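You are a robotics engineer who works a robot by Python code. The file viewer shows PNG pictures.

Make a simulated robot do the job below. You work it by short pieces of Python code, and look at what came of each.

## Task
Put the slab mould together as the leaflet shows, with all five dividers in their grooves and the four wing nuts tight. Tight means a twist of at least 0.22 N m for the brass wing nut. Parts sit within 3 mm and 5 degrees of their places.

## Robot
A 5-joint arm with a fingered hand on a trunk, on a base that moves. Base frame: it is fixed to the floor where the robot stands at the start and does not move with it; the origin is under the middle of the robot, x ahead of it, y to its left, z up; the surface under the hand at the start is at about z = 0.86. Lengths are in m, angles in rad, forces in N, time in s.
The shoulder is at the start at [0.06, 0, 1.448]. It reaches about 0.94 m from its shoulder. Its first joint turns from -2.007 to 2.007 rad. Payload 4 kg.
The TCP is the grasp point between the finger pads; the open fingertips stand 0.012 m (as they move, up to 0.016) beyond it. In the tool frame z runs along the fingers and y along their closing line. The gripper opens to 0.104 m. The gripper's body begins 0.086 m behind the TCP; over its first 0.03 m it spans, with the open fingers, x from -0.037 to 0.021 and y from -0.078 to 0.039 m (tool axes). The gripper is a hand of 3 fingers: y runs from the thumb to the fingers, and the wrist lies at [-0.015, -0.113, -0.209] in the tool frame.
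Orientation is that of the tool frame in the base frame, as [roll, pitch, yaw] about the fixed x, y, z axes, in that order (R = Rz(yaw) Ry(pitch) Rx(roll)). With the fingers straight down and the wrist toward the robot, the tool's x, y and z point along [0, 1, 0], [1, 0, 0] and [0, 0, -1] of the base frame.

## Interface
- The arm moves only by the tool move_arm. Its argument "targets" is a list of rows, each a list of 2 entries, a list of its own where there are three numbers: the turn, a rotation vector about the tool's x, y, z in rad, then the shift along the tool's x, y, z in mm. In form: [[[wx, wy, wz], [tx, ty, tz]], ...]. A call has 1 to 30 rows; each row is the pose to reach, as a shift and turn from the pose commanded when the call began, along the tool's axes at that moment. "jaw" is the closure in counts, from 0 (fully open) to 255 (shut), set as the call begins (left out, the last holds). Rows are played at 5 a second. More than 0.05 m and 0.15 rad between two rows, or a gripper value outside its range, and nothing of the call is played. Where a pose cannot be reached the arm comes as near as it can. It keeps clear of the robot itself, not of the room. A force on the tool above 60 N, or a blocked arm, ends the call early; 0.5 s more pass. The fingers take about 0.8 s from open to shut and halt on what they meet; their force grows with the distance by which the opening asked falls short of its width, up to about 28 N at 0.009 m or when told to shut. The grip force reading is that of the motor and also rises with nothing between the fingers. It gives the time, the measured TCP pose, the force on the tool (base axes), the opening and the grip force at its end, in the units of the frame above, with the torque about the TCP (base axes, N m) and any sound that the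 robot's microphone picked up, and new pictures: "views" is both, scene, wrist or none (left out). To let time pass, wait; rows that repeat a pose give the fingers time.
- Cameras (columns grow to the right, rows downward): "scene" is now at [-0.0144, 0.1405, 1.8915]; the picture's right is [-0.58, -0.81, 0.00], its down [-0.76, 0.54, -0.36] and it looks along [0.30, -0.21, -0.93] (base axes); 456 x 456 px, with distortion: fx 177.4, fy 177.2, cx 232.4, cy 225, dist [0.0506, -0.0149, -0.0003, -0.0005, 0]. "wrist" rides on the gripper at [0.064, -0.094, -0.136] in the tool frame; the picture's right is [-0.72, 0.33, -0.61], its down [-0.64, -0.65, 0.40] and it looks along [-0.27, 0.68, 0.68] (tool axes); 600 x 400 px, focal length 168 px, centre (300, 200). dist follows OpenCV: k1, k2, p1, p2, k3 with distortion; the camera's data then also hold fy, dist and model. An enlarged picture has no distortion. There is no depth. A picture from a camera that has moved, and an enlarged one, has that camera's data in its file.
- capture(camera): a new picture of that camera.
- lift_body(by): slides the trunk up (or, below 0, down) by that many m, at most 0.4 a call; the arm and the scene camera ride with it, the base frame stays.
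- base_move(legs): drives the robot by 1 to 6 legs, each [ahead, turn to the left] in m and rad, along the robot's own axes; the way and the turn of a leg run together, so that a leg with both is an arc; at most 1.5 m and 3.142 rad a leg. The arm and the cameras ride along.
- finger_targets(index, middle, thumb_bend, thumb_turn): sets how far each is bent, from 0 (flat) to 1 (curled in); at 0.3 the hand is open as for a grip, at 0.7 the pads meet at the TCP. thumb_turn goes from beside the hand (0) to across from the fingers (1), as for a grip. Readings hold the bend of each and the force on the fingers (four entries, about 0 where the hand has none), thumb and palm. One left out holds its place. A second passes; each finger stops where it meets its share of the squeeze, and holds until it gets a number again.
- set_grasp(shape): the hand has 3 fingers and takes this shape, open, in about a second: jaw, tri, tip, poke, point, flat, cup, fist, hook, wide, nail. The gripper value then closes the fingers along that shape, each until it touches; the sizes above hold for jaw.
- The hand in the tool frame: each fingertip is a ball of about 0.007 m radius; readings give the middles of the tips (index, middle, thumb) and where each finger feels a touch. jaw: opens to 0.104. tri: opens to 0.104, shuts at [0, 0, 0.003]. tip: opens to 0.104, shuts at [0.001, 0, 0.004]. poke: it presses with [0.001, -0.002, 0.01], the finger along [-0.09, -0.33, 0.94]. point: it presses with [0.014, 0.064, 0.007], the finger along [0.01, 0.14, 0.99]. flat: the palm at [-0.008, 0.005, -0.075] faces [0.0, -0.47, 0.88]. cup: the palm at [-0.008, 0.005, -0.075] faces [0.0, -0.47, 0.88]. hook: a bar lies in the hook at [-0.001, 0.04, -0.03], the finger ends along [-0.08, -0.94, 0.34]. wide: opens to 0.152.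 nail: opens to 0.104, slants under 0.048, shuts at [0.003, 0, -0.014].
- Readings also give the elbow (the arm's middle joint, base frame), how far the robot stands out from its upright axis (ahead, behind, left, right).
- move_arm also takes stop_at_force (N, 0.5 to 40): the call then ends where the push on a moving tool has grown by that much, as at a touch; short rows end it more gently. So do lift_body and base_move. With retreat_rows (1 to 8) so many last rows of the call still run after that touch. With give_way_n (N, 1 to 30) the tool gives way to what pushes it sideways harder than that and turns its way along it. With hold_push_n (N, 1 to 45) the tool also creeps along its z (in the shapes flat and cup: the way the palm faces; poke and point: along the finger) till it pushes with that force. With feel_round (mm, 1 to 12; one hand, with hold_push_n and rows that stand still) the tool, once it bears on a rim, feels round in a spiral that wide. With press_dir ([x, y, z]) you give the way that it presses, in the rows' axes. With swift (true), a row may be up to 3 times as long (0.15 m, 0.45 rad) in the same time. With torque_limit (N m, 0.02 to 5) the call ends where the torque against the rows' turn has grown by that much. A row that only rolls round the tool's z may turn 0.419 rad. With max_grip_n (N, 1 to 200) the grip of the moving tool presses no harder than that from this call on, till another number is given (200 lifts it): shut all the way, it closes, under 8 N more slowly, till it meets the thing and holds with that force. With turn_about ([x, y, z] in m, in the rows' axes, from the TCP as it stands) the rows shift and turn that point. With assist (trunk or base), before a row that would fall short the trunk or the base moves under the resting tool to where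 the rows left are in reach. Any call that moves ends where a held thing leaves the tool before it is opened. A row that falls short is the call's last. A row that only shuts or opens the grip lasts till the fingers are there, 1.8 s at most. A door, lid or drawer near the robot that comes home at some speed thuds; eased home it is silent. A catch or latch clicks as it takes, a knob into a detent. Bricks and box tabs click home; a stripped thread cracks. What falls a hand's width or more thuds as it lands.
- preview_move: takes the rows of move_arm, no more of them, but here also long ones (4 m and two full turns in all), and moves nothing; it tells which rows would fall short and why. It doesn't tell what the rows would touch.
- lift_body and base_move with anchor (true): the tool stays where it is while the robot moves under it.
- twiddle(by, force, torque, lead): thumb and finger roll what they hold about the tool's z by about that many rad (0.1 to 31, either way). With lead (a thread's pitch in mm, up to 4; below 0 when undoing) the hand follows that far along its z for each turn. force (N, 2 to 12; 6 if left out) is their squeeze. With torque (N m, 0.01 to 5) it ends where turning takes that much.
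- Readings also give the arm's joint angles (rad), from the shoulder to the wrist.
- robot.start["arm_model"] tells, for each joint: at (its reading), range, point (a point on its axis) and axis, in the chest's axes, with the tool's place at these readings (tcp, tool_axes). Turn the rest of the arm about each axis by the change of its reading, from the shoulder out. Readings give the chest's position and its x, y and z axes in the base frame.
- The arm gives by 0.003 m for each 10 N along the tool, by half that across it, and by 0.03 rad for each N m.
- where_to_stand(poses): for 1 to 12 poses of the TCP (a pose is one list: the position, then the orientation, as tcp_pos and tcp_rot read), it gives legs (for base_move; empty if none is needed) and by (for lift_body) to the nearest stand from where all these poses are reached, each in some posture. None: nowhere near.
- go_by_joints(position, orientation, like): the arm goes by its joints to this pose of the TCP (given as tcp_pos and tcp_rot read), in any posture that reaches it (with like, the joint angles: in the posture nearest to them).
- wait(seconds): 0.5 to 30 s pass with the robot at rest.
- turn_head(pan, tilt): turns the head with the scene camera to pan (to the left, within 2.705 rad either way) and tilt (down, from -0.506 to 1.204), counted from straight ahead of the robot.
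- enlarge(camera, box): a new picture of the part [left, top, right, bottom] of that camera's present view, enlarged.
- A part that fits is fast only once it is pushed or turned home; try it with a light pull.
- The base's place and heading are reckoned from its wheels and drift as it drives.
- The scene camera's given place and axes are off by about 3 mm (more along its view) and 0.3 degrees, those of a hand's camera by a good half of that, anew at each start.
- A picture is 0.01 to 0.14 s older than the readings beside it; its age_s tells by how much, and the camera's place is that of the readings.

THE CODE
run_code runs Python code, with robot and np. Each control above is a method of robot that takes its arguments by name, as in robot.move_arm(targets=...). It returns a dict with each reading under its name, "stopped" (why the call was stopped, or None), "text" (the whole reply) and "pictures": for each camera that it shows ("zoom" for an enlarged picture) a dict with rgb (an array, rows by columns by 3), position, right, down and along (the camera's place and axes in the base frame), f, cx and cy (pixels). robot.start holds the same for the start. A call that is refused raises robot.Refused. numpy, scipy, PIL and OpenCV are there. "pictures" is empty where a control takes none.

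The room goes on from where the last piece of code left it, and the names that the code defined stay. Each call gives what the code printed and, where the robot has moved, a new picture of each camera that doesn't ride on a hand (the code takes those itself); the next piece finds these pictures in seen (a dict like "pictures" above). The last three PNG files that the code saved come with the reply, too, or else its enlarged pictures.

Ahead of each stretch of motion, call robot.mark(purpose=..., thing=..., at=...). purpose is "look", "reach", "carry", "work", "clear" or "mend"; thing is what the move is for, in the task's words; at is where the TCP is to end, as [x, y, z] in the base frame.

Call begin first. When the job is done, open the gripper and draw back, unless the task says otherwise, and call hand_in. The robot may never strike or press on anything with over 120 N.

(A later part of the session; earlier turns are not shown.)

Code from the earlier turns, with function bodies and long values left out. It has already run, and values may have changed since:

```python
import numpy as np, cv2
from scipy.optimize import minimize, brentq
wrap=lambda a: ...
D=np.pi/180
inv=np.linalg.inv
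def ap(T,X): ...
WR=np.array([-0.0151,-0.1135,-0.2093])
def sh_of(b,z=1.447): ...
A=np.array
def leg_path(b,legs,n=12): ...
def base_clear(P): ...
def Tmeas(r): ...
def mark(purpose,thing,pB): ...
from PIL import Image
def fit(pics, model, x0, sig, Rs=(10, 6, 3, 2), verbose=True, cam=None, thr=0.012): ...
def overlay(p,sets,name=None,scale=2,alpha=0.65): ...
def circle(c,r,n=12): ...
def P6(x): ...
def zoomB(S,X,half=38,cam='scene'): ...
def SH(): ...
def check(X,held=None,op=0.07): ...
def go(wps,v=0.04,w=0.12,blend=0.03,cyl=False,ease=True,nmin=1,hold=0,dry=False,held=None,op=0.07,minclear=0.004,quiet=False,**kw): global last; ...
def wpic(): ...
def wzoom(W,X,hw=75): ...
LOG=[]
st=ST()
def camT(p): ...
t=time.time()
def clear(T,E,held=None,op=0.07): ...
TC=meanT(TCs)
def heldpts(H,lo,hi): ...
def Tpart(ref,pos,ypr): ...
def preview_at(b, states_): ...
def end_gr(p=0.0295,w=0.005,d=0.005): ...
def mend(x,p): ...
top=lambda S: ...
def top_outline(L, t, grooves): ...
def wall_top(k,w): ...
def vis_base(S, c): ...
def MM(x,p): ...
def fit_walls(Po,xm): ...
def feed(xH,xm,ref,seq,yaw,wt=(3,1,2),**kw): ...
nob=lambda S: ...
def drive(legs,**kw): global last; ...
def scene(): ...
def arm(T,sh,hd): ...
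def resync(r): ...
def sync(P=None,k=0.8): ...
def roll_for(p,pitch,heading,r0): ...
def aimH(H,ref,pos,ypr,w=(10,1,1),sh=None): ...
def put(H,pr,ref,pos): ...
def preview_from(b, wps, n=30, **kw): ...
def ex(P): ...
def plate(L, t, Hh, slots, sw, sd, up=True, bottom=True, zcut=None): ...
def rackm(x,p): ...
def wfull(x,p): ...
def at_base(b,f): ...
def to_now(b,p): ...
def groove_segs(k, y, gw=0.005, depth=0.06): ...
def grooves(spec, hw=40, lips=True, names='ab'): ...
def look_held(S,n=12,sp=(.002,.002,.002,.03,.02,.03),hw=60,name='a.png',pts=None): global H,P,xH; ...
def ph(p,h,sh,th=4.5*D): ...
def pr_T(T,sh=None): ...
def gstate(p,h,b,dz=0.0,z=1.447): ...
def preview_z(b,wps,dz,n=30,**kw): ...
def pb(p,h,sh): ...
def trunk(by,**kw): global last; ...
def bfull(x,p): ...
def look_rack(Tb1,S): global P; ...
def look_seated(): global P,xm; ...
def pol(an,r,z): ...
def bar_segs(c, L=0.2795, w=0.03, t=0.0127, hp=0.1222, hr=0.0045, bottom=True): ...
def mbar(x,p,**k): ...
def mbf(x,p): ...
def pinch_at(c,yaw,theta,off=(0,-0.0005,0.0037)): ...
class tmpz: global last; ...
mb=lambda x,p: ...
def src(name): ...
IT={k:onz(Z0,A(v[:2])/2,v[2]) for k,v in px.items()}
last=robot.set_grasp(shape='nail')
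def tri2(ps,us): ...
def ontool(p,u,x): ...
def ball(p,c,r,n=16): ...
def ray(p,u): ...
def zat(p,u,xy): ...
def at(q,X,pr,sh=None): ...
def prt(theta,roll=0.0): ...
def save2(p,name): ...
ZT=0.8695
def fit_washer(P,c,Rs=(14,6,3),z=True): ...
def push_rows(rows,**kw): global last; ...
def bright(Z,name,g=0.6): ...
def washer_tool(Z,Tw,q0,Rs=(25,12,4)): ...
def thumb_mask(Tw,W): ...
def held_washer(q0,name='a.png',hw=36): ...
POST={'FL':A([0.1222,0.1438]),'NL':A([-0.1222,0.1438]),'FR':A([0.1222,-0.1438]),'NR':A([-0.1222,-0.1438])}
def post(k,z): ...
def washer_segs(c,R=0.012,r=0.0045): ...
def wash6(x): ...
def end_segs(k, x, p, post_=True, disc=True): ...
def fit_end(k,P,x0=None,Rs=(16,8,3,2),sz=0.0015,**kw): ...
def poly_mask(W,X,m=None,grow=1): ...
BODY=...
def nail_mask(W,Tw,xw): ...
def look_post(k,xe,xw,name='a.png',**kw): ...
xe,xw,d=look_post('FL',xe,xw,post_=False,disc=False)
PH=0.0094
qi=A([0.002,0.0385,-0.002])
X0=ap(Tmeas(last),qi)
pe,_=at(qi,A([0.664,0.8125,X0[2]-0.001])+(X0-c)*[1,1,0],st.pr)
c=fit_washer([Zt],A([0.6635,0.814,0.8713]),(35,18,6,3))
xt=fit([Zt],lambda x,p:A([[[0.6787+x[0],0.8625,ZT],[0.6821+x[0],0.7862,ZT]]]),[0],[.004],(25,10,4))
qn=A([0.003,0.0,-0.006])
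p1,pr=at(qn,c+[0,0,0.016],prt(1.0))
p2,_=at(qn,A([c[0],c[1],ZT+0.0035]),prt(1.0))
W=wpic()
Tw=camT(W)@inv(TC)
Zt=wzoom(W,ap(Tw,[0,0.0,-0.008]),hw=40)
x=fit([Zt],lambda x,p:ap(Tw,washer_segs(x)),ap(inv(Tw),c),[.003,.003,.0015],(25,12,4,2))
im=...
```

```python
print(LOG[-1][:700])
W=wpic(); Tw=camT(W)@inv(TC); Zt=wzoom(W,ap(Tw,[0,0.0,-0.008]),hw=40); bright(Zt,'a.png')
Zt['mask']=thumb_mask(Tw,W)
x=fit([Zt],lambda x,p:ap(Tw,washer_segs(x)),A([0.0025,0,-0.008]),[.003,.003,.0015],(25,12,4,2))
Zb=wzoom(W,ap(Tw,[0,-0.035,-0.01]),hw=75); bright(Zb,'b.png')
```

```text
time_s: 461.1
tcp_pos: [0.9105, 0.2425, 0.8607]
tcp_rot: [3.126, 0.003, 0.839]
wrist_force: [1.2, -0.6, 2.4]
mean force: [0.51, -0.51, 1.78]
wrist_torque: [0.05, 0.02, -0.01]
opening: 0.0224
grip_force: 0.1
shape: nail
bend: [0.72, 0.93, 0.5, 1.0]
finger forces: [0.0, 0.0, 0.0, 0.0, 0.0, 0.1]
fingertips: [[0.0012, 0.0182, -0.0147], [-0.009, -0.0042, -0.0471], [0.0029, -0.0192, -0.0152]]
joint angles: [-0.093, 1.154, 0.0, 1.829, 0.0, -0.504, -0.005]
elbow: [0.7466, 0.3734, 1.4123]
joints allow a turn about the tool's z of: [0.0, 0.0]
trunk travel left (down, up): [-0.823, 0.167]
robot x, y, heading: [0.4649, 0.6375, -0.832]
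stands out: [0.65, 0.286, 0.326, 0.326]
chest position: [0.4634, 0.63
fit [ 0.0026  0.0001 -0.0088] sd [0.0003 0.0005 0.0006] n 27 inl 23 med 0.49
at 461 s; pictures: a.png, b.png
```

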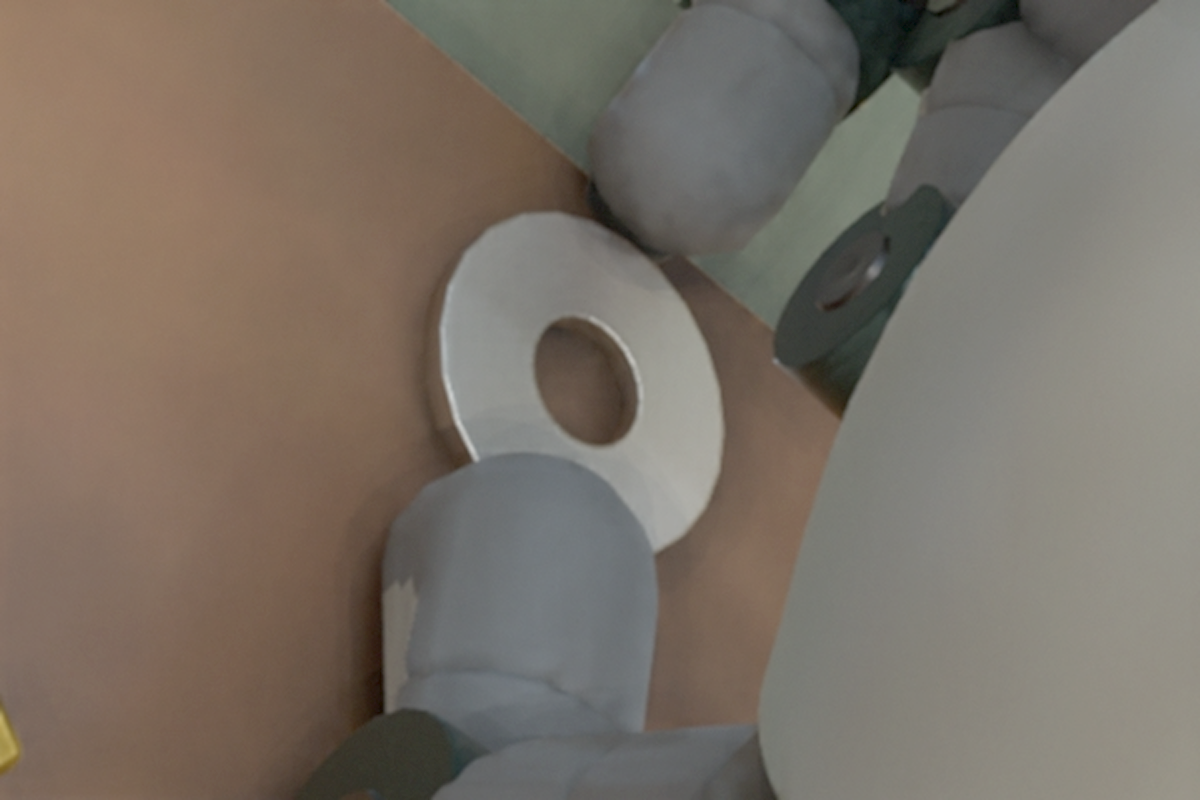

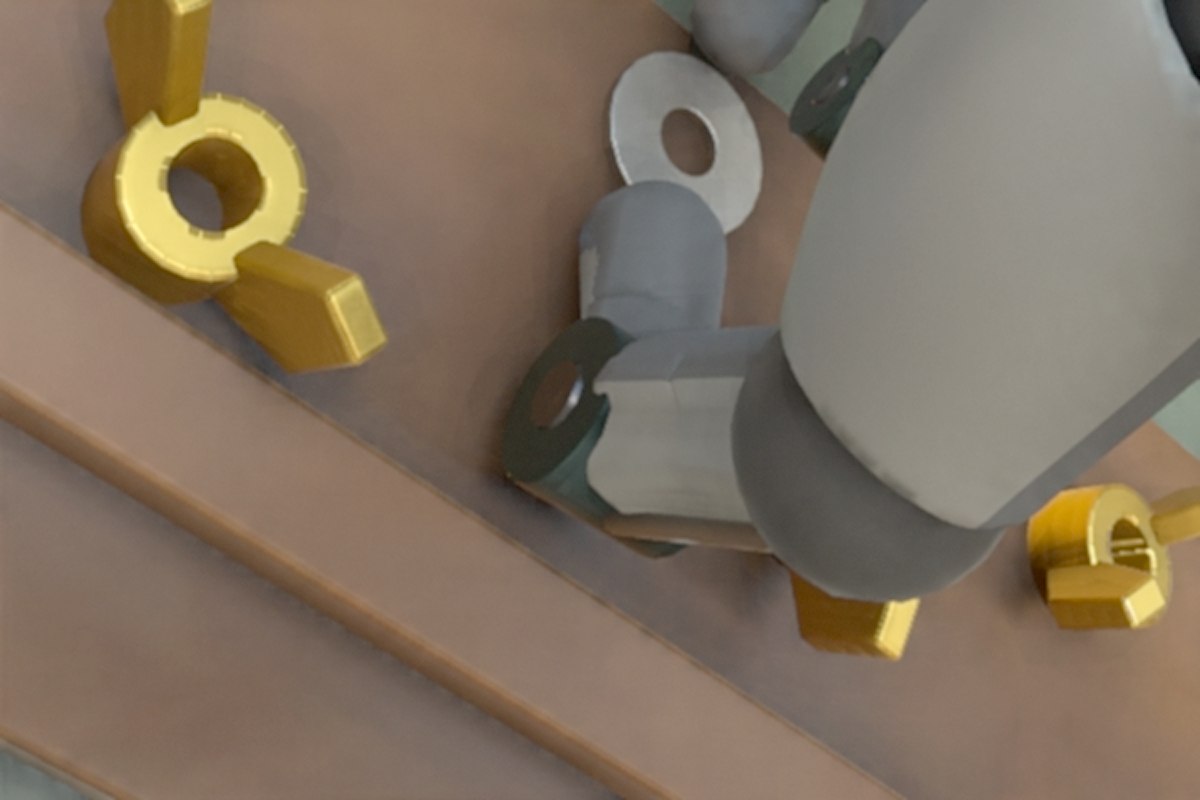

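```python
r=push_rows([[[0,0,0],[0,0,0.4]]]*2,hold_push_n=3)
r=push_rows([[[0,0,0],[0,0,0]]]*5,hold_push_n=3,jaw=255,max_grip_n=5)
mark('carry','washer',post('NL',0.09))
r=go([(st.p+[0,0,0.03],None)],v=0.008,op=0.03)
xw,W,Tw=held_washer(xw)
```

```text
tcp [0.6647 0.8077 0.8603] rpy [-0.   -1.01  1.78] base [0.0703 0.783 ] -3.79 chest z 1.3103 {'time_s': 461.8, 'stopped': None, 'wrist_force': [-0.9, -0.5, 3.1], 'wrist_torque': [0.01, -0.02, -0.01], 'opening': 0.0223, 'grip_force': 0.0, 'finger forces': [3.0, 0.0, 0.0, 0.0, 0.0, 0.0]}
   touch : [[0.0063, 0.0135, -0.0069], None, None]
   joints allow a turn about the tool's z of : [0.0, 0.0]
tcp [0.664  0.8079 0.8612] rpy [ 0.   -0.89  1.78] base [0.0703 0.783 ] -3.79 chest z 1.3103 {'time_s': 463.5, 'stopped': None, 'wrist_force': [-0.2, 0.2, 2.6], 'wrist_torque': [0.0, -0.02, 0.01], 'opening': 0.0178, 'grip_force': 4.5, 'finger forces': [7.2, 0.0, 0.0, 0.1, 5.5, 0.0]}
   mean force : [-0.37, -0.7, 2.88]
   touch : [[0.002, 0.0106, -0.0084], None, [0.0, -0.0121, -0.0076]]
   joints allow a turn about the tool's z of : [0.0, 0.0]
rows 6 Lmax 0.480 qmin [-0.09  1.07  1.84 -0.51 -0.  ] qmax [-0.09  1.15  1.89 -0.48 -0.  ] {'mould leaflet': 0.042, 'wall': 0.051, 'frame': 0.068}
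tcp [0.6642 0.8087 0.8896] rpy [ 0.   -0.89  1.78] base [0.0705 0.7831] -3.79 chest z 1.3103 {'time_s': 465.0, 'stopped': None, 'wrist_force': [0.2, 0.2, -0.2], 'wrist_torque': [-0.01, 0.01, -0.04], 'opening': 0.0171, 'grip_force': 4.7, 'finger forces': [4.1, 0.0, 0.0, 0.0, 4.1, 0.1]}
   touch : [[0.0001, 0.0109, -0.0076], None, [-0.0005, -0.0109, -0.0082]]
   joints allow a turn about the tool's z of : [0.0, 0.0]
  meas-cmd mm [ 0.2  0.8 -1.6] deg [0.11 0.   0.02] q [-0.094  1.073  1.881 -0.475 -0.003]
fit [ 0.0053 -0.0011 -0.0087  0.0139  0.0039] sd [0.0002 0.0005 0.0005 0.0121 0.0112] n 25 inl 15 med 0.31
at 465 s; pictures: scene, a.png
```

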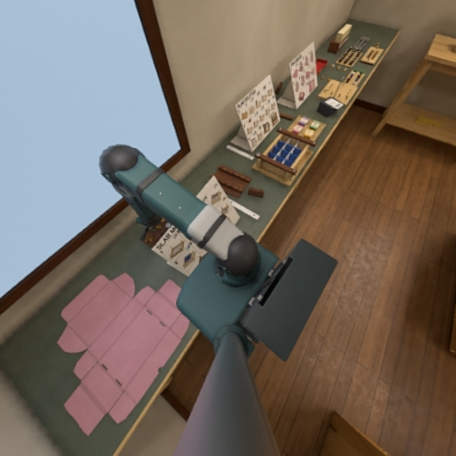

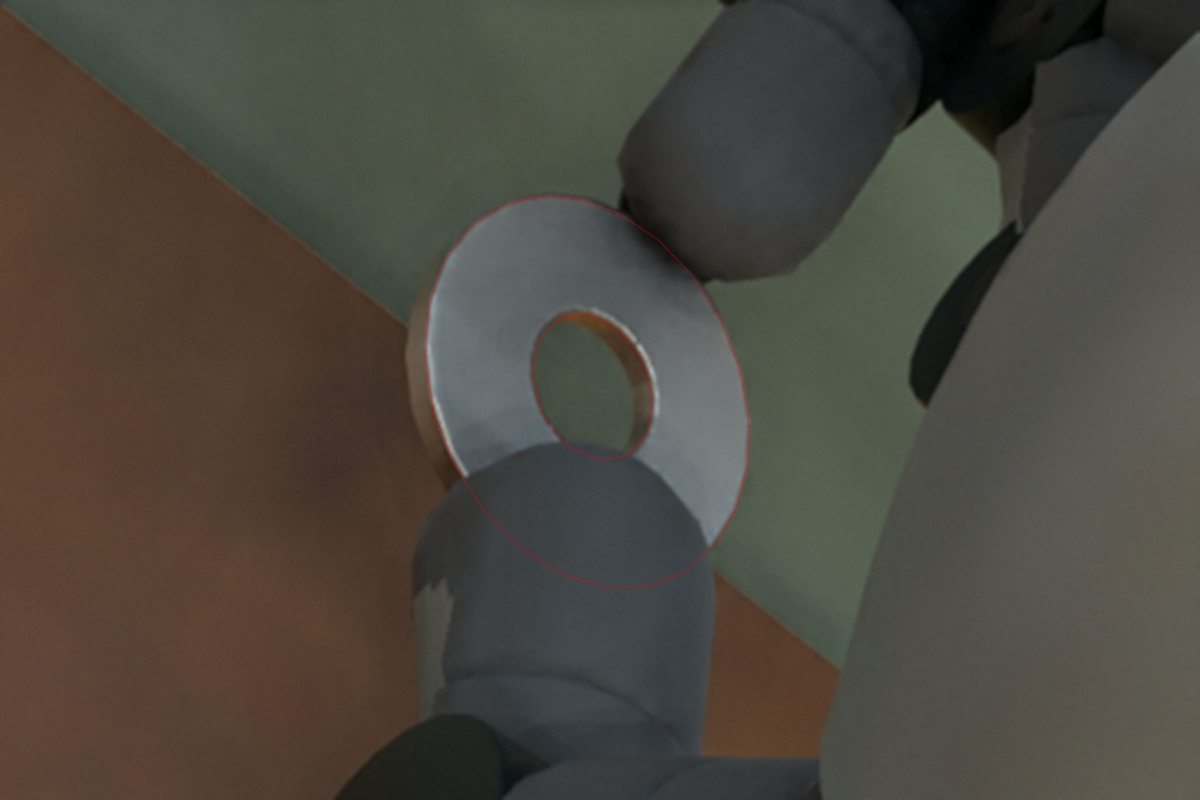

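```python
last=robot.wait(seconds=1.0)
x2,W,Tw=held_washer(xw,None); print((x2-xw)[:3]*1000)
if abs(x2[0]-xw[0])<0.0003:
    xw=x2; sh=SH()
    pa,pra=at(xw[:3],post('NL',0.0948+0.014),prt(1.0))
    wps=[(A([st.p[0],st.p[1]-0.01,0.95]),pra),(pol(-12,0.55,0.99),pra),(pol(-35,0.59,1.01),pra),(pol(-65,0.65,1.02),pra),(pa+[0.01,0.01,0.03],pra),(pa,pra)]
    r=go(wps,v=0.04,cyl=True,op=0.02)
    xe,xw,d=look_post('NL',A([*post('NL',0.0948),0,0,0,PH]),xw)
```

```text
fit [ 0.0053 -0.001  -0.0085  0.0138  0.0029] sd [0.0002 0.0004 0.0005 0.0098 0.0107] n 26 inl 17 med 0.28
[-0.0372  0.112   0.1346]
rows 28 Lmax 0.610 qmin [-0.09  0.81  1.23 -0.46 -0.  ] qmax [1.45 1.15 1.98 0.1  0.  ] {'mould leaflet': 0.042, 'wall': 0.046, 'frame': 0.04}
tcp [0.1886 0.0673 0.9758] rpy [ -0.06  -1.07 -86.52] base [0.0705 0.7828] -3.78 chest z 1.3103 {'time_s': 472.1, 'stopped': None, 'wrist_force': [0.1, -0.1, 0.7], 'wrist_torque': [-0.02, -0.03, -0.01], 'opening': 0.017, 'grip_force': 5.4, 'finger forces': [3.8, 0.0, 0.0, 0.0, 3.7, 0.0]}
   touch : [[-0.0003, 0.0109, -0.0082], None, [0.0033, -0.0123, -0.0074]]
   joints allow a turn about the tool's z of : [0.0, 0.0]
  meas-cmd mm [-0.1  1.5 -2.5] deg [-0.07  0.05  0.08] q [1.443 1.15  1.227 0.099 0.   ]
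fit [ 0.0056 -0.0011 -0.0085 -0.0348 -0.0128] sd [0.0002 0.0004 0.0005 0.0106 0.0114] n 26 inl 25 med 0.29
fit [ 0.1943  0.0693  0.9723 -0.0063  0.     -0.0002  0.0093] sd [0.0002 0.0003 0.0004 0.0005 0.0004 0.0003 0.0004] n 168 inl 168 med 0.18
post - washer mm [  1.    1.6 -13. ]
at 472 s; pictures: scene, a.png
```

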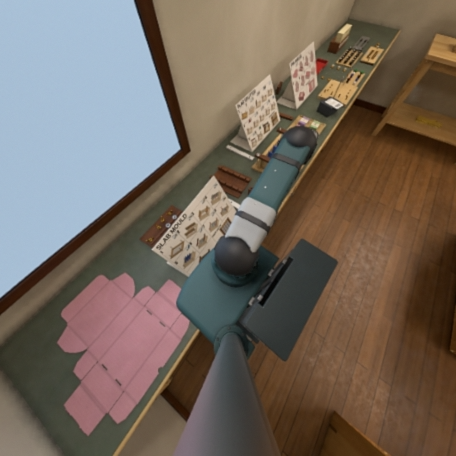

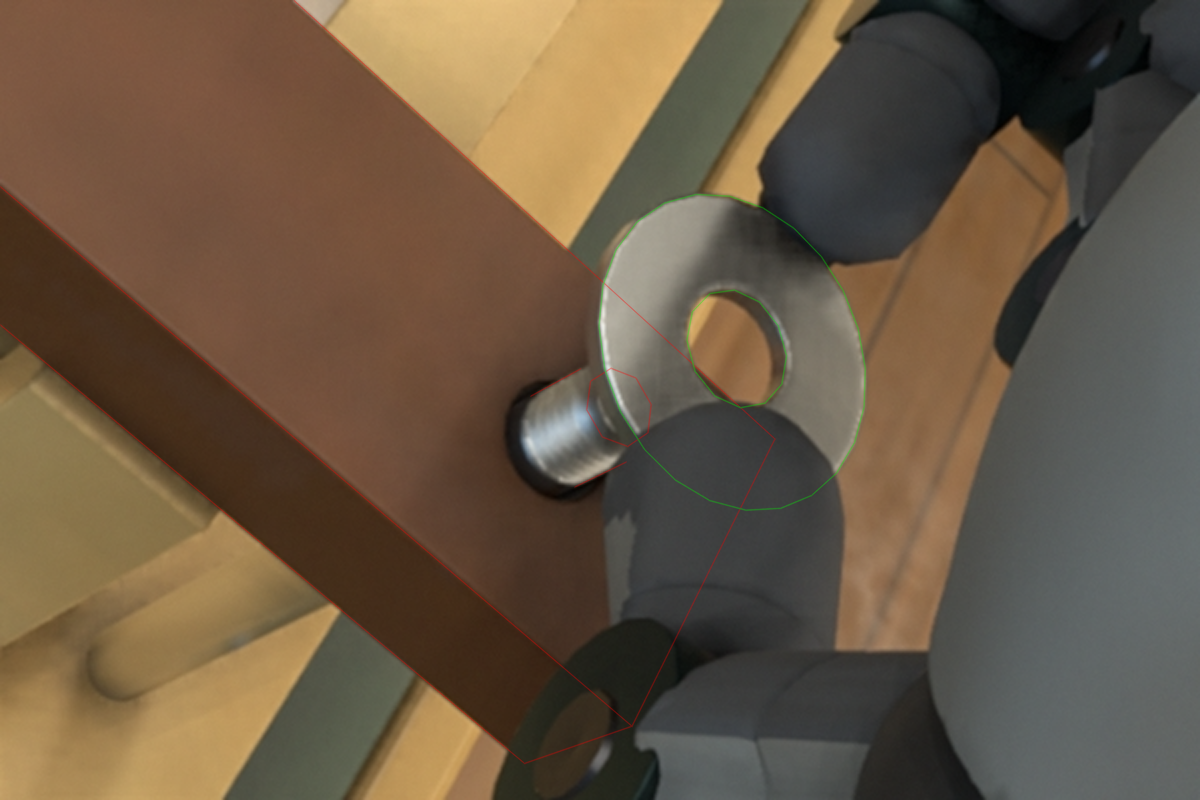

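```python
_es=end_segs if '_es' not in globals() else _es
def arc(c,r,cam,half=100,n=8):
    a0=np.arctan2(cam[1]-c[1],cam[0]-c[0]); a=a0+np.linspace(-half,half,n+1)*D; P_=A(c)+np.c_[r*np.cos(a),r*np.sin(a),0*a]; return np.stack([P_[:-1],P_[1:]],1)
def end_segs(k,x,p,post_=True,disc=True,foot=True,wash=False):
    S=_es(k,x,p,post_,disc)
    if post_ and foot and not wash:
        c=A([x[0],x[1],x[2]-x[6]]); S=np.vstack([S,arc(c,0.004,p['position'],80),arc(c+[x[4],x[5],0],0.00485,p['position'],110)])
    return S
xe,xw,d=look_post('NL',xe+[-0.0004,-0.0005,0,0,0.0004,0.0005,0],xw,Rs=(4,2,2))
```

```text
fit [ 0.0056 -0.0011 -0.0084 -0.0379 -0.012 ] sd [0.0002 0.0004 0.0005 0.0105 0.0114] n 26 inl 25 med 0.28
fit [ 0.1939  0.0685  0.9723 -0.0062  0.0004  0.0007  0.0092] sd [0.0001 0.0002 0.0005 0.0005 0.0001 0.0001 0.0005] n 199 inl 196 med 0.20
post - washer mm [  0.6   0.8 -12.9]
at 472 s; pictures: a.png
```

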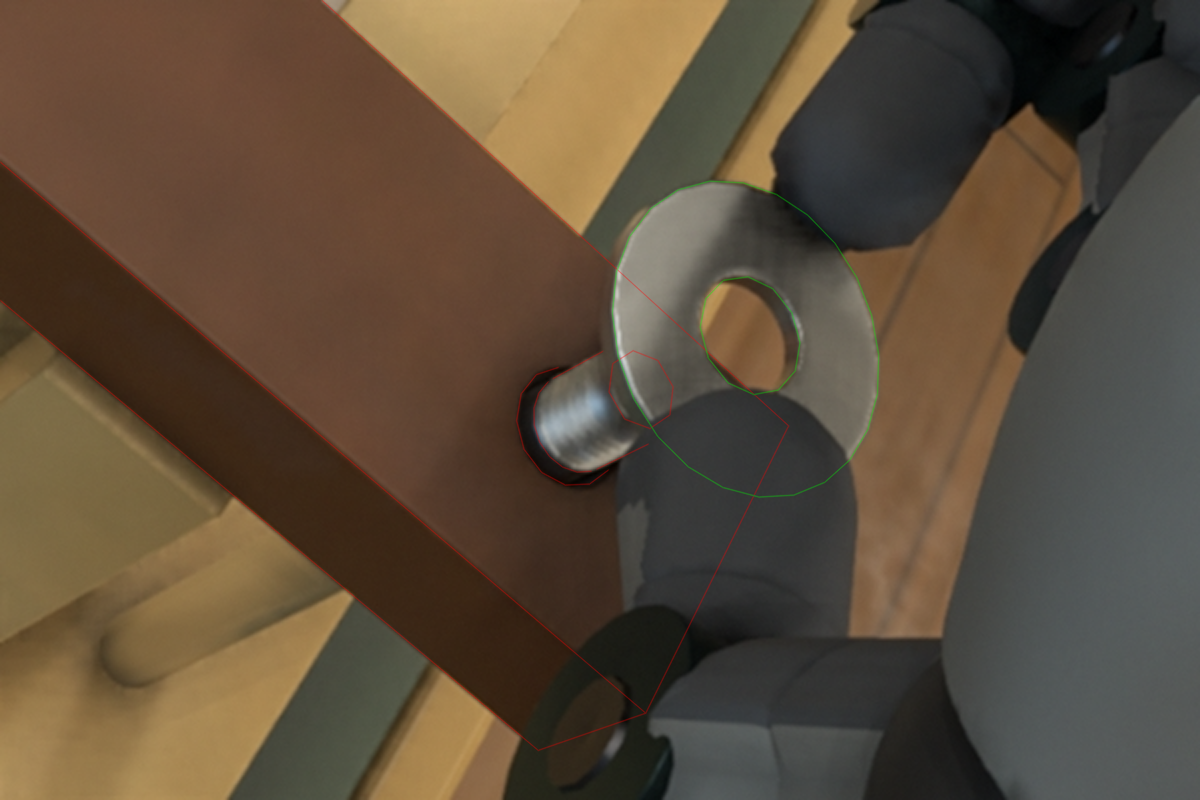

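```python
def set_washer(k,xe,xw,d):
    r=go([(st.p+[d[0],d[1],d[2]*0.5],None),(st.p+[d[0],d[1],d[2]+0.003],None)],v=0.004,op=0.02,blend=0.002,quiet=True)
    xw,W,Tw=held_washer(xw,None); s=np.sign(POST[k][0])
    Zp=wzoom(W,xe[:3]-[0,0,0.004],hw=45); Zq=wzoom(W,xe[:3]+[-s*0.06,0,-0.015],hw=75); Zp['mask']=Zq['mask']=nail_mask(W,Tw,xw)
    zrel=d[2]-(d[2]+0.003); x0=xe.copy(); x0[2]=ap(Tw,xw[:3])[2]+zrel
    xe=fit([Zp,Zq],lambda x,p:end_segs(k,x,p,False,False),x0,[.004,.004,.0004,.01,1e-5,1e-5,1e-5],(12,6,3,2)); d=xe[:3]-ap(Tw,xw[:3]); print('post - washer mm',(d*1000).round(1))
    overlay(Zp,[end_segs(k,xe,Zp),ap(Tw,wash6(xw))],'a.png',alpha=0.35)
    z0=st.p[2]; dv=A([d[0],d[1],0])
    r=go([(st.p+dv+[0,0,-0.0005],None),(st.p+dv+[0,0,d[2]-0.0095],None)],v=0.002,op=0.02,stop_at_force=3,ease=False,blend=0.0003)
    print('went down',z0-st.p[2],'of',-d[2]+0.0075)
    W=wpic(); Zp=wzoom(W,xe[:3]-[0,0,0.004],hw=45); save2(Zp,'b.png'); return xe,xw
xe,xw=set_washer('NL',xe,xw,d)
```

```text
fit [ 0.0055 -0.001  -0.0084 -0.0345 -0.0159] sd [0.0002 0.0004 0.0005 0.0111 0.0111] n 26 inl 24 med 0.24
fit [ 0.1939  0.0665  0.973  -0.0078  0.0004  0.0007  0.0092] sd [0.004  0.0001 0.0002 0.0006 0.     0.     0.    ] n 158 inl 158 med 0.21
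post - washer mm [ 0.   0.2 -3.3]
rows 7 Lmax 0.614 qmin [ 1.44  1.17  1.21  0.08 -0.  ] qmax [ 1.44  1.2   1.22  0.09 -0.  ] {}
tcp [0.1897 0.0667 0.9561] rpy [  0.06  -1.12 -86.58] base [0.0704 0.783 ] -3.79 chest z 1.3103 {'time_s': 475.5, 'stopped': "stopped in row 7: the force on the tool changed by as much as was asked; the commanded pose now lies on the row's line, as far along as the tool got", 'wrist_force': [-0.1, 1.1, 0.8], 'wrist_torque': [-0.01, -0.03, 0.02], 'opening': 0.0172, 'grip_force': 5.0, 'finger forces': [6.0, 0.1, 0.0, 0.0, 4.6, 0.1]}
   touch : [[0.0011, 0.0111, -0.0079], None, [-0.002, -0.0108, -0.0082]]
   joints allow a turn about the tool's z of : [0.0, 0.0]
   stopped in row 7 : the force on the tool changed by as much as was asked; the commanded pose now lies on the row's line, as far along as the tool got
  meas-cmd mm [0. 0. 0.] deg [ 0.   -0.01  0.  ] q [1.443 1.196 1.206 0.075 0.002]
went down 0.01228477708812703 of 0.01075299006999269
at 476 s; pictures: scene, a.png, b.png
```

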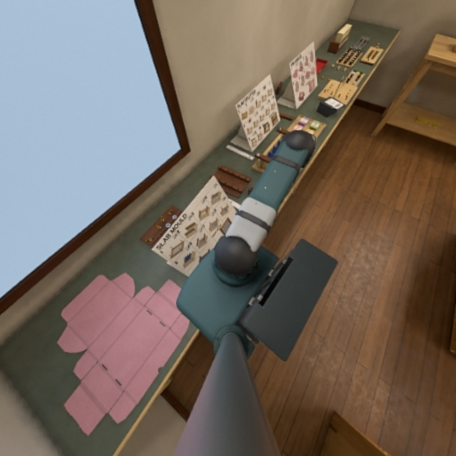

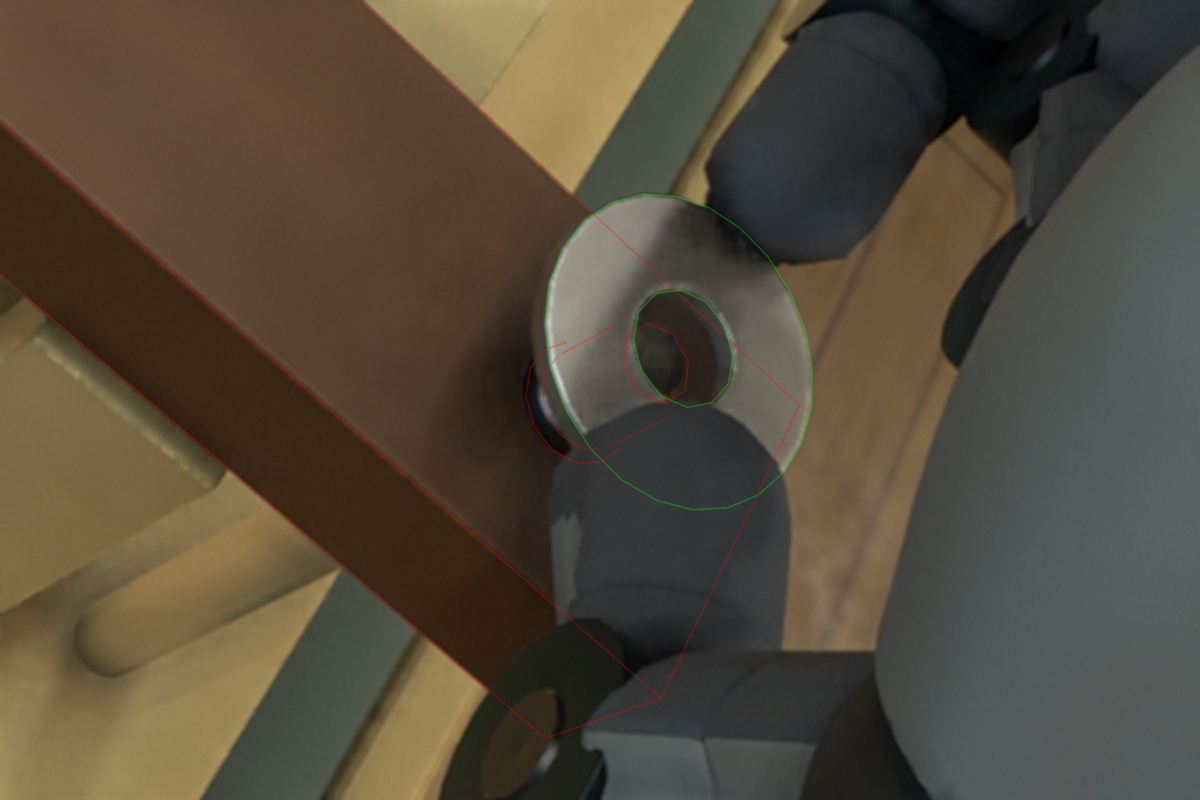

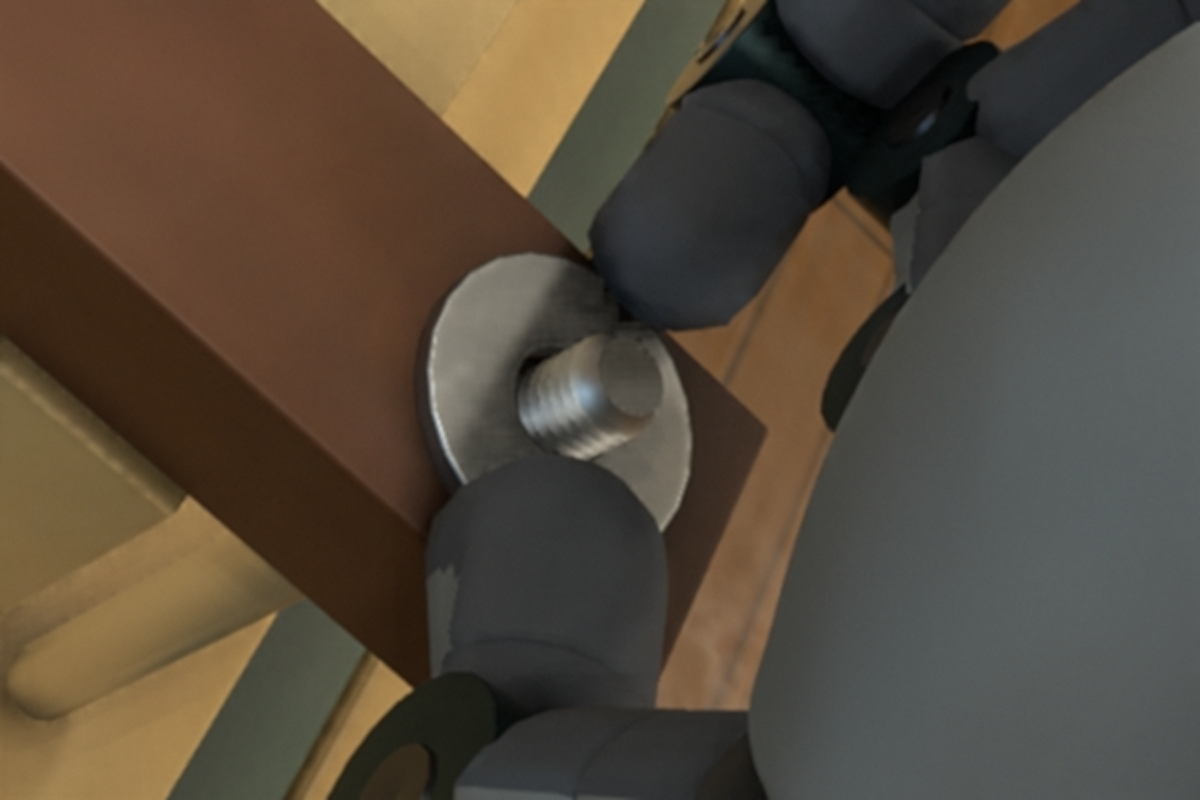

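```python
IT['Wb']=A([0.6045,0.7415,0.8768]); IT['Wa']=A([0.6100,0.681,0.8768])
qt=A([0.002,-0.001,0.0035])
for k in ('Wb','Wa'):
    for th in (0,-3,-5,-7):
        p,pr=at(qt,IT[k]-[0,0,0.001],prt(th)); print(k,th,end=' '); check([np.r_[p+[0,0,dz],pr] for dz in (0,0.02,0.04,0.08)],None,0.035)
def plan_post(b,k,rmax=0.755,nlegs=(1,2),margin=0.03,tries=25,seed=0,jmax=1.6):
    rng=np.random.default_rng(seed); best=None; P0=post(k,0)[:2]
    m0=min(margin,base_clear(A([b]))[0][0]-1e-3)
    for n in nlegs:
        for t in range(tries):
            x0=np.c_[rng.uniform(-.6,.6,n),rng.uniform(-1.5,1.5,n)].ravel()
            f=lambda x:np.sqrt((x[0::2]/0.25)**2+(x[1::2]/0.7)**2+1e-4).sum()
            def iq(x):
                P=leg_path(b,x.reshape(-1,2),10); c,col=base_clear(P[1:]); d=P0-sh_of(P[-1])[:2]
                mm=np.minimum(margin,m0+np.arange(len(c))*0.003)
                return np.concatenate([c-mm,col-0.04,[rmax-np.linalg.norm(d)],[jmax-abs(wrap(np.arctan2(d[1],d[0])-P[-1,2]))]])
            r=minimize(f,x0,method='SLSQP',bounds=[(-1.5,1.5),(-3.1,3.1)]*n,constraints=[{'type':'ineq','fun':iq}],options={'maxiter':80})
            if iq(r.x).min()>-2e-3:
                c=r.fun+1.0*n
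                if best is None or c<best[0]: best=(c,r.x.reshape(-1,2))
    P=leg_path(b,best[1],30); c,col=base_clear(P); d=P0-sh_of(P[-1])[:2]
    print(k,'legs',best[1].round(3).tolist(),'end',P[-1,:2].round(3),'hd %.1f'%(P[-1,2]/D),'clear %.3f col %.3f cost %.1f'%(c.min(),col.min(),best[0]),'r %.3f j1 %.2f'%(np.linalg.norm(d),-wrap(np.arctan2(d[1],d[0])-P[-1,2])))
    return best[1]
LNR=plan_post(st.base,'NR',margin=0.04); LFR=plan_post(st.base,'FR',margin=0.04)
```

```text
Wb 0 rows 4 Lmax 0.424 qmin [ 0.05  0.82  2.05 -0.62 -0.  ] qmax [ 0.05  1.06  2.18 -0.5  -0.  ] {'mould leaflet': -0.008}
Wb -3 rows 4 Lmax 0.431 qmin [ 0.05  0.81  2.02 -0.53 -0.  ] qmax [ 0.05  1.05  2.15 -0.41 -0.  ] {'mould leaflet': 0.002}
Wb -5 rows 4 Lmax 0.436 qmin [ 0.05  0.81  2.01 -0.47  0.  ] qmax [ 0.05  1.05  2.12 -0.35  0.  ] {'mould leaflet': 0.009}
Wb -7 rows 4 Lmax 0.442 qmin [ 0.05  0.81  1.99 -0.41  0.  ] qmax [ 0.05  1.04  2.1  -0.29  0.  ] {'mould leaflet': 0.017, 'frame': 0.099}
Wa 0 rows 4 Lmax 0.436 qmin [ 0.17  0.83  2.01 -0.58 -0.  ] qmax [ 0.17  1.07  2.13 -0.47 -0.  ] {'mould leaflet': -0.007, 'frame': 0.097}
Wa -3 rows 4 Lmax 0.443 qmin [ 0.17  0.83  1.98 -0.49  0.  ] qmax [ 0.17  1.06  2.1  -0.38  0.  ] {'mould leaflet': 0.003, 'frame': 0.096}
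Wa -5 rows 4 Lmax 0.448 qmin [ 0.17  0.82  1.96 -0.43 -0.  ] qmax [ 0.17  1.06  2.08 -0.32 -0.  ] {'mould leaflet': 0.01, 'frame': 0.095}
Wa -7 rows 4 Lmax 0.454 qmin [ 0.17  0.82  1.94 -0.38 -0.  ] qmax [ 0.17  1.05  2.06 -0.26 -0.  ] {'mould leaflet': 0.018, 'wall': 0.099, 'frame': 0.094}
NR legs [[-0.23, 1.282], [-0.435, -0.466]] end [-0.348  0.306] hd 42.9 clear 0.024 col 0.103 cost 5.9 r 0.755 j1 1.60
FR legs [[-0.376, 1.686], [-0.497, -0.488]] end [-0.261  0.066] hd 64.9 clear 0.024 col 0.103 cost 6.9 r 0.755 j1 1.60
at 476 s; pictures: none, as the robot has not moved
```

```python
mark('clear','washer',st.p+[0,0,0.04])
r=go([(st.p+[0,0,0.0005],None)],jaw=178,quiet=True)
mark('reach','washer',IT['Wb']); sh=SH()
qr=A([0.0025,-0.0005,-0.0122])   # washer's top face in the hand
pg,pr=at(qr,IT['Wb'],prt(-3.5)); p0=st.p.copy()
wps=[(p0+[0,0,0.03],None),(p0+[0.03,0.03,0.06],None),(pol(-60,0.65,1.02),prt(-2)),(pol(-35,0.575,1.01),pr),(pol(-15,0.525,0.97),pr),(pg+[0.02,-0.005,0.055],pr),(pg+[0.008,0,0.024],pr)]
r=go(wps,v=0.045,cyl=True,op=0.035,blend=0.02)
print(last['fingertips'])
def look_rail(c,name='a.png',hw=45,sz=0.002,Rs=(30,15,5,2)):
    W=wpic(); Tw=camT(W)@inv(TC); Zt=wzoom(W,c,hw=hw); Zt['mask']=thumb_mask(Tw,W)|BODY
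    x=fit([Zt],lambda x,p:washer_segs(x),c,[.004,.004,sz],Rs); overlay(Zt,[washer_segs(x)],name,alpha=0.3); print('in hand',ap(inv(Tw),x).round(4)); return x,W,Tw
c,W,Tw=look_rail(IT['Wb'])
S=scene(); Zs=zoomB(S,ap(Tw,WR),30); overlay(Zs,[ball(Zs,ap(Tw,WR),0.055)],'b.png',alpha=0.4)
```

```text
rows 24 Lmax 0.609 qmin [ 0.05  0.81  1.23 -0.49 -0.  ] qmax [1.44 1.15 2.02 0.09 0.  ] {'mould leaflet': 0.011, 'wall': 0.074, 'frame': 0.068}
tcp [0.6108 0.74   0.8893] rpy [ 0.11  3.7  -6.58] base [0.0705 0.7831] -3.79 chest z 1.3103 {'time_s': 482.1, 'stopped': None, 'wrist_force': [0.4, 0.2, -0.5], 'wrist_torque': [0.0, -0.02, 0.0], 'opening': 0.0321, 'grip_force': 0.0, 'finger forces': [0.0, 0.1, 0.1, 0.1, 0.0, 0.0]}
   joints allow a turn about the tool's z of : [0.0, 0.0]
  meas-cmd mm [-1.2  0.9  0.7] deg [ 0.14  0.19 -0.17] q [ 0.045  1.023  2.014 -0.476  0.002]
[[0.0018, 0.0227, -0.0135], [-0.0091, -0.0038, -0.0474], [0.0018, -0.0235, -0.0153]]
fit [0.6065 0.739  0.8786] sd [0.0005 0.0004 0.0011] n 17 inl 17 med 0.08
in hand [-0.0007 -0.0056  0.0123]
at 482 s; pictures: scene, a.png, b.png
```

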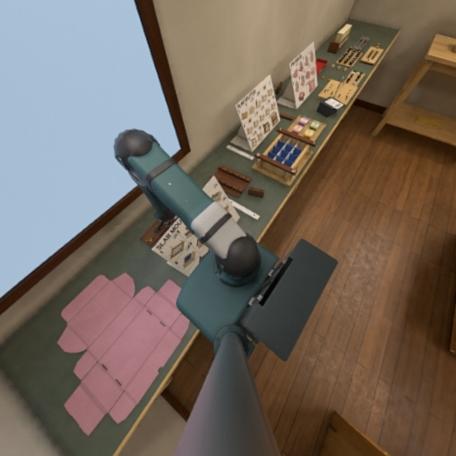

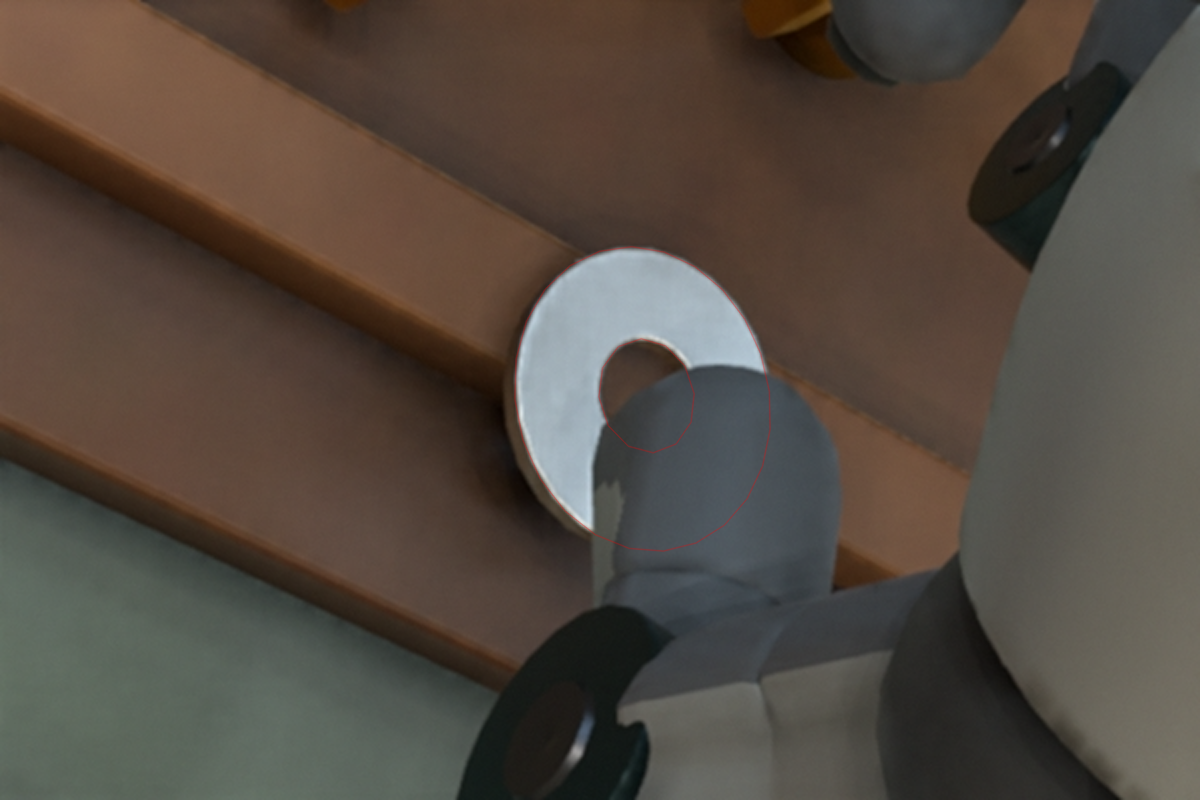

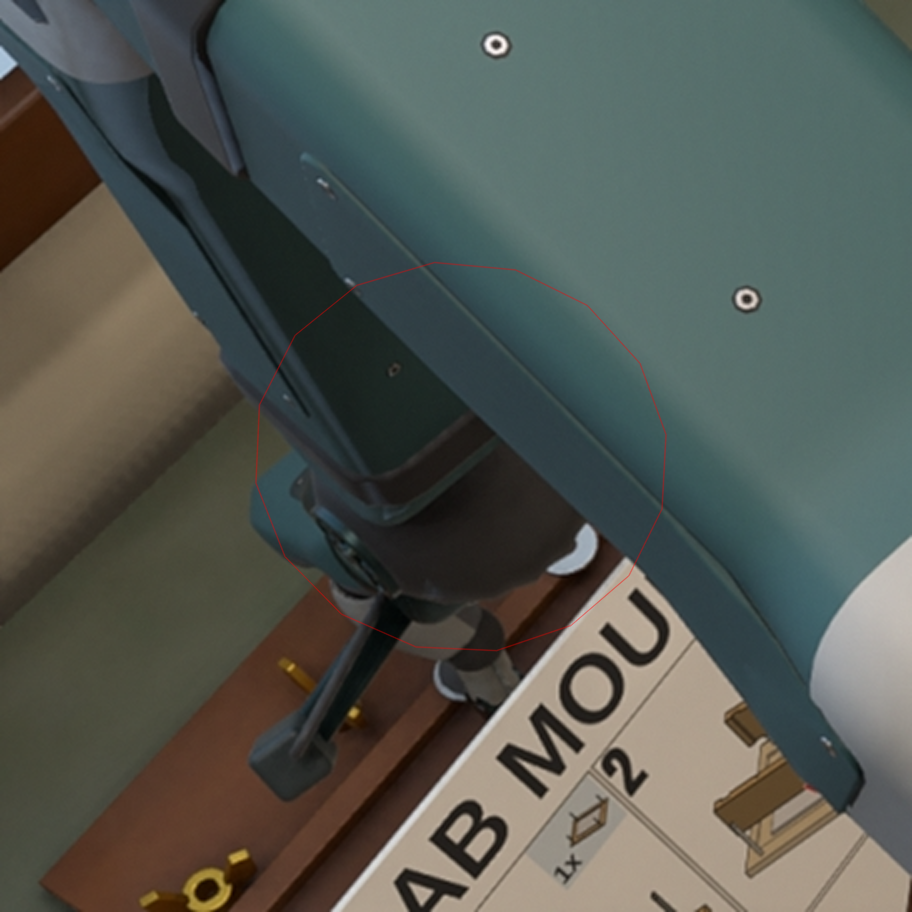

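```python
Zt=wzoom(W,A([0.645,0.745,0.89]),hw=60); bright(Zt,'a.png')
def nut_segs(x,cam=None):
    # x: x,y,z of the foot's centre, heading of the wings, two tilts
    T=P6(np.r_[x[:4],x[4:6] if len(x)>4 else [0,0]]); c=ap(inv(T),cam); S=[circle([0,0,0.01],0.0078,16),circle([0,0,0.01],0.0038,10),arc(A([0,0,0.0]),0.0083,c,80)]
    t=0.0017; s=np.sign(c[1])
    for e in (1,-1):
        o=A([[0.0075,0.01],[0.0137,0.0219],[0.0192,0.0217],[0.0182,0.01],[0.0085,0.0038]])
        f=lambda i,y:[e*o[i,0],y,o[i,1]]
        S.append(A([[f(i,s*t),f(i+1,s*t)] for i in range(4)]+[[f(1,-s*t),f(2,-s*t)],[f(1,t),f(1,-t)],[f(2,t),f(2,-t)],[f(0,-s*t),f(1,-s*t)]]))
    return ap(T,np.vstack(S))
NUT={'N1':A([0.6497,0.678,ZT,75*D]),'N2':A([0.6541,0.7324,ZT,-46*D]),'N3':A([0.6372,0.778,ZT,-2*D]),'N4':A([0.6202,0.8555,ZT,68*D])}
overlay(Zt,[nut_segs(NUT[k],Zt['position']) for k in ('N2','N3')],'b.png')
```

```text
at 482 s; pictures: a.png, b.png
```

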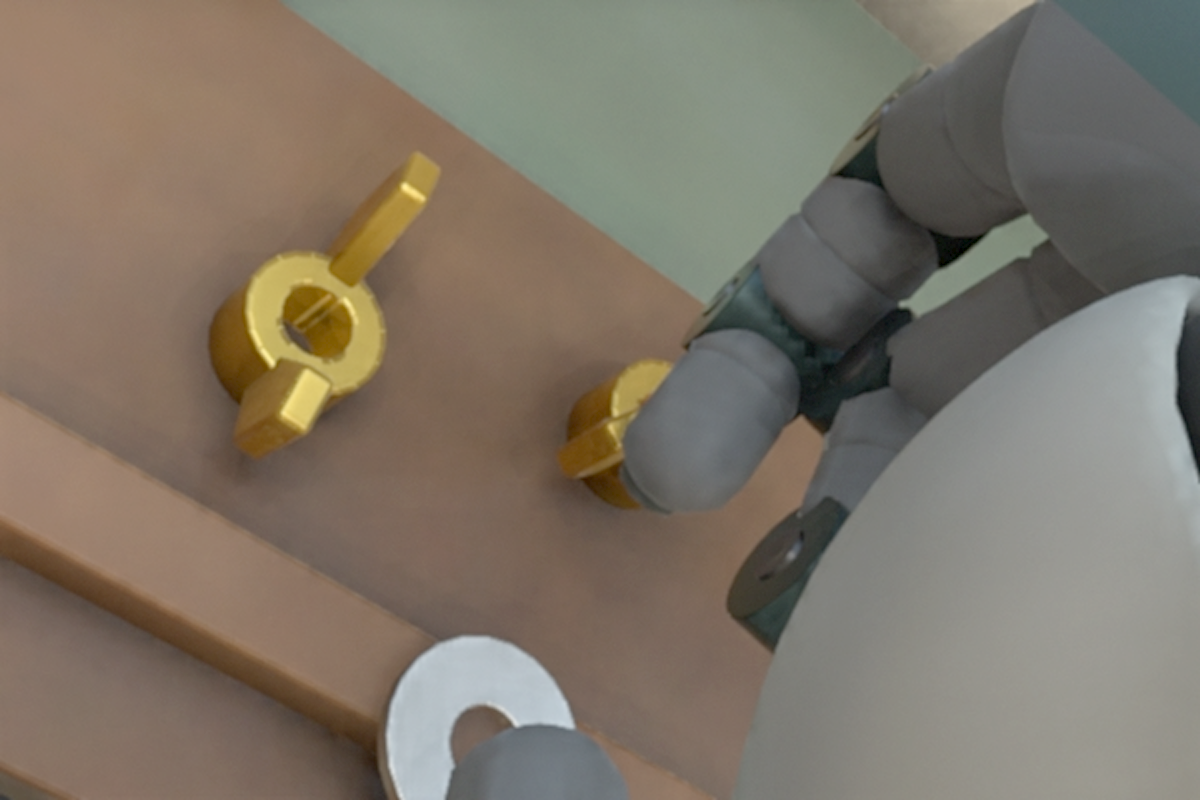

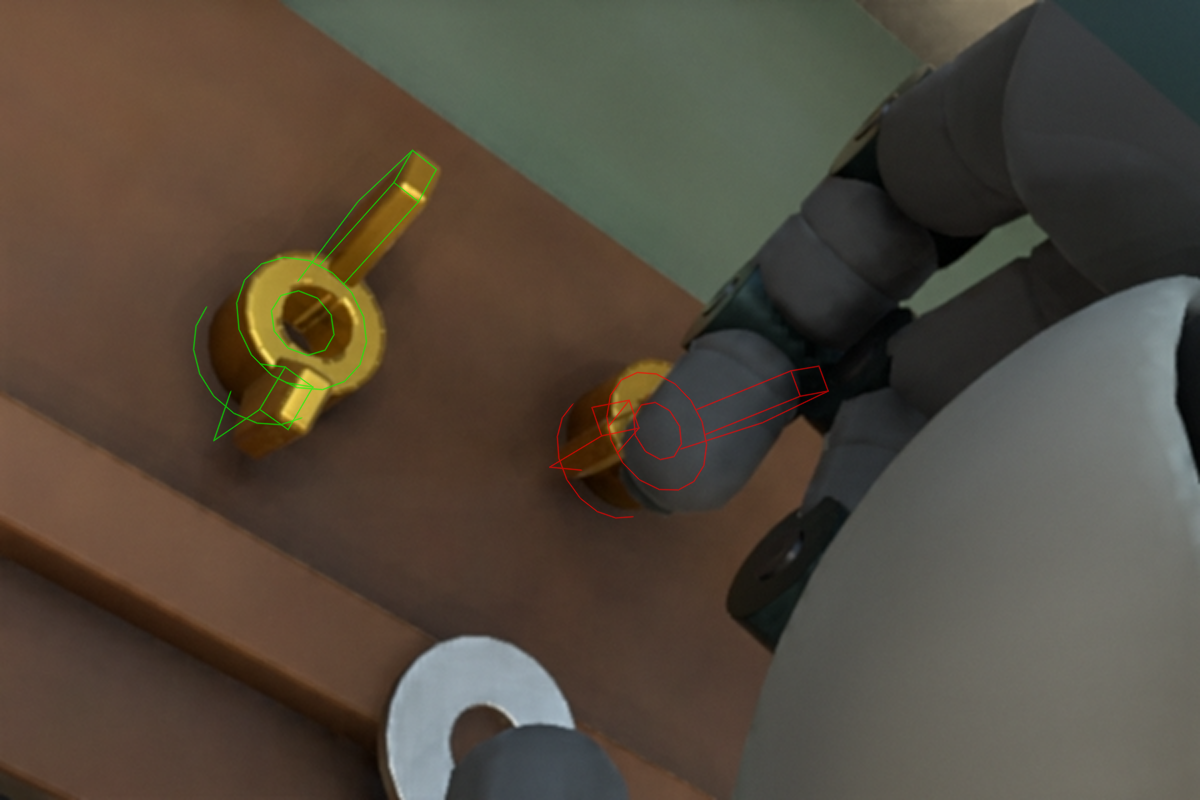

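```python
sync([W]); c[2]=0.8775
qr=A([0.0028,-0.0007,-0.0108])
pg,pr=at(qr,c,prt(-0.5))
X=[(pg+[0,0,0.011],pr),(pg,pr)]
r=go(X,v=0.006,w=0.03,op=0.026,jaw=194,minclear=-0.012,blend=0.003)
print(last['fingertips'])
c,W,Tw=look_rail(c,hw=38,sz=0.0015,Rs=(20,10,4,2))
```

```text
sync mm [-0.1  0.5  1.3]
rows 6 Lmax 0.434 qmin [ 0.05  1.03  2.02 -0.61  0.  ] qmax [ 0.05  1.1   2.04 -0.5   0.  ] {'mould leaflet': -0.006}
tcp [0.6062 0.7378 0.8674] rpy [ 0.11  0.55 -6.82] base [0.0706 0.7831] -3.79 chest z 1.3103 {'time_s': 483.7, 'stopped': None, 'wrist_force': [0.7, 0.2, -0.5], 'wrist_torque': [-0.04, 0.01, 0.0], 'opening': 0.0254, 'grip_force': 0.0, 'finger forces': [0.0, 0.0, 0.0, 0.0, 0.0, 0.1]}
   joints allow a turn about the tool's z of : [0.0, 0.0]
  meas-cmd mm [-0.6  1.6  0.7] deg [0.12 0.04 0.02] q [ 0.052  1.098  2.019 -0.613  0.002]
[[0.0017, 0.0194, -0.0129], [-0.0091, -0.0038, -0.0474], [0.0018, -0.0205, -0.0157]]
fit [0.6051 0.7409 0.8788] sd [0.0003 0.0002 0.0004] n 27 inl 27 med 0.15
in hand [ 0.0027 -0.0013 -0.0117]
at 484 s; pictures: scene, a.png
```

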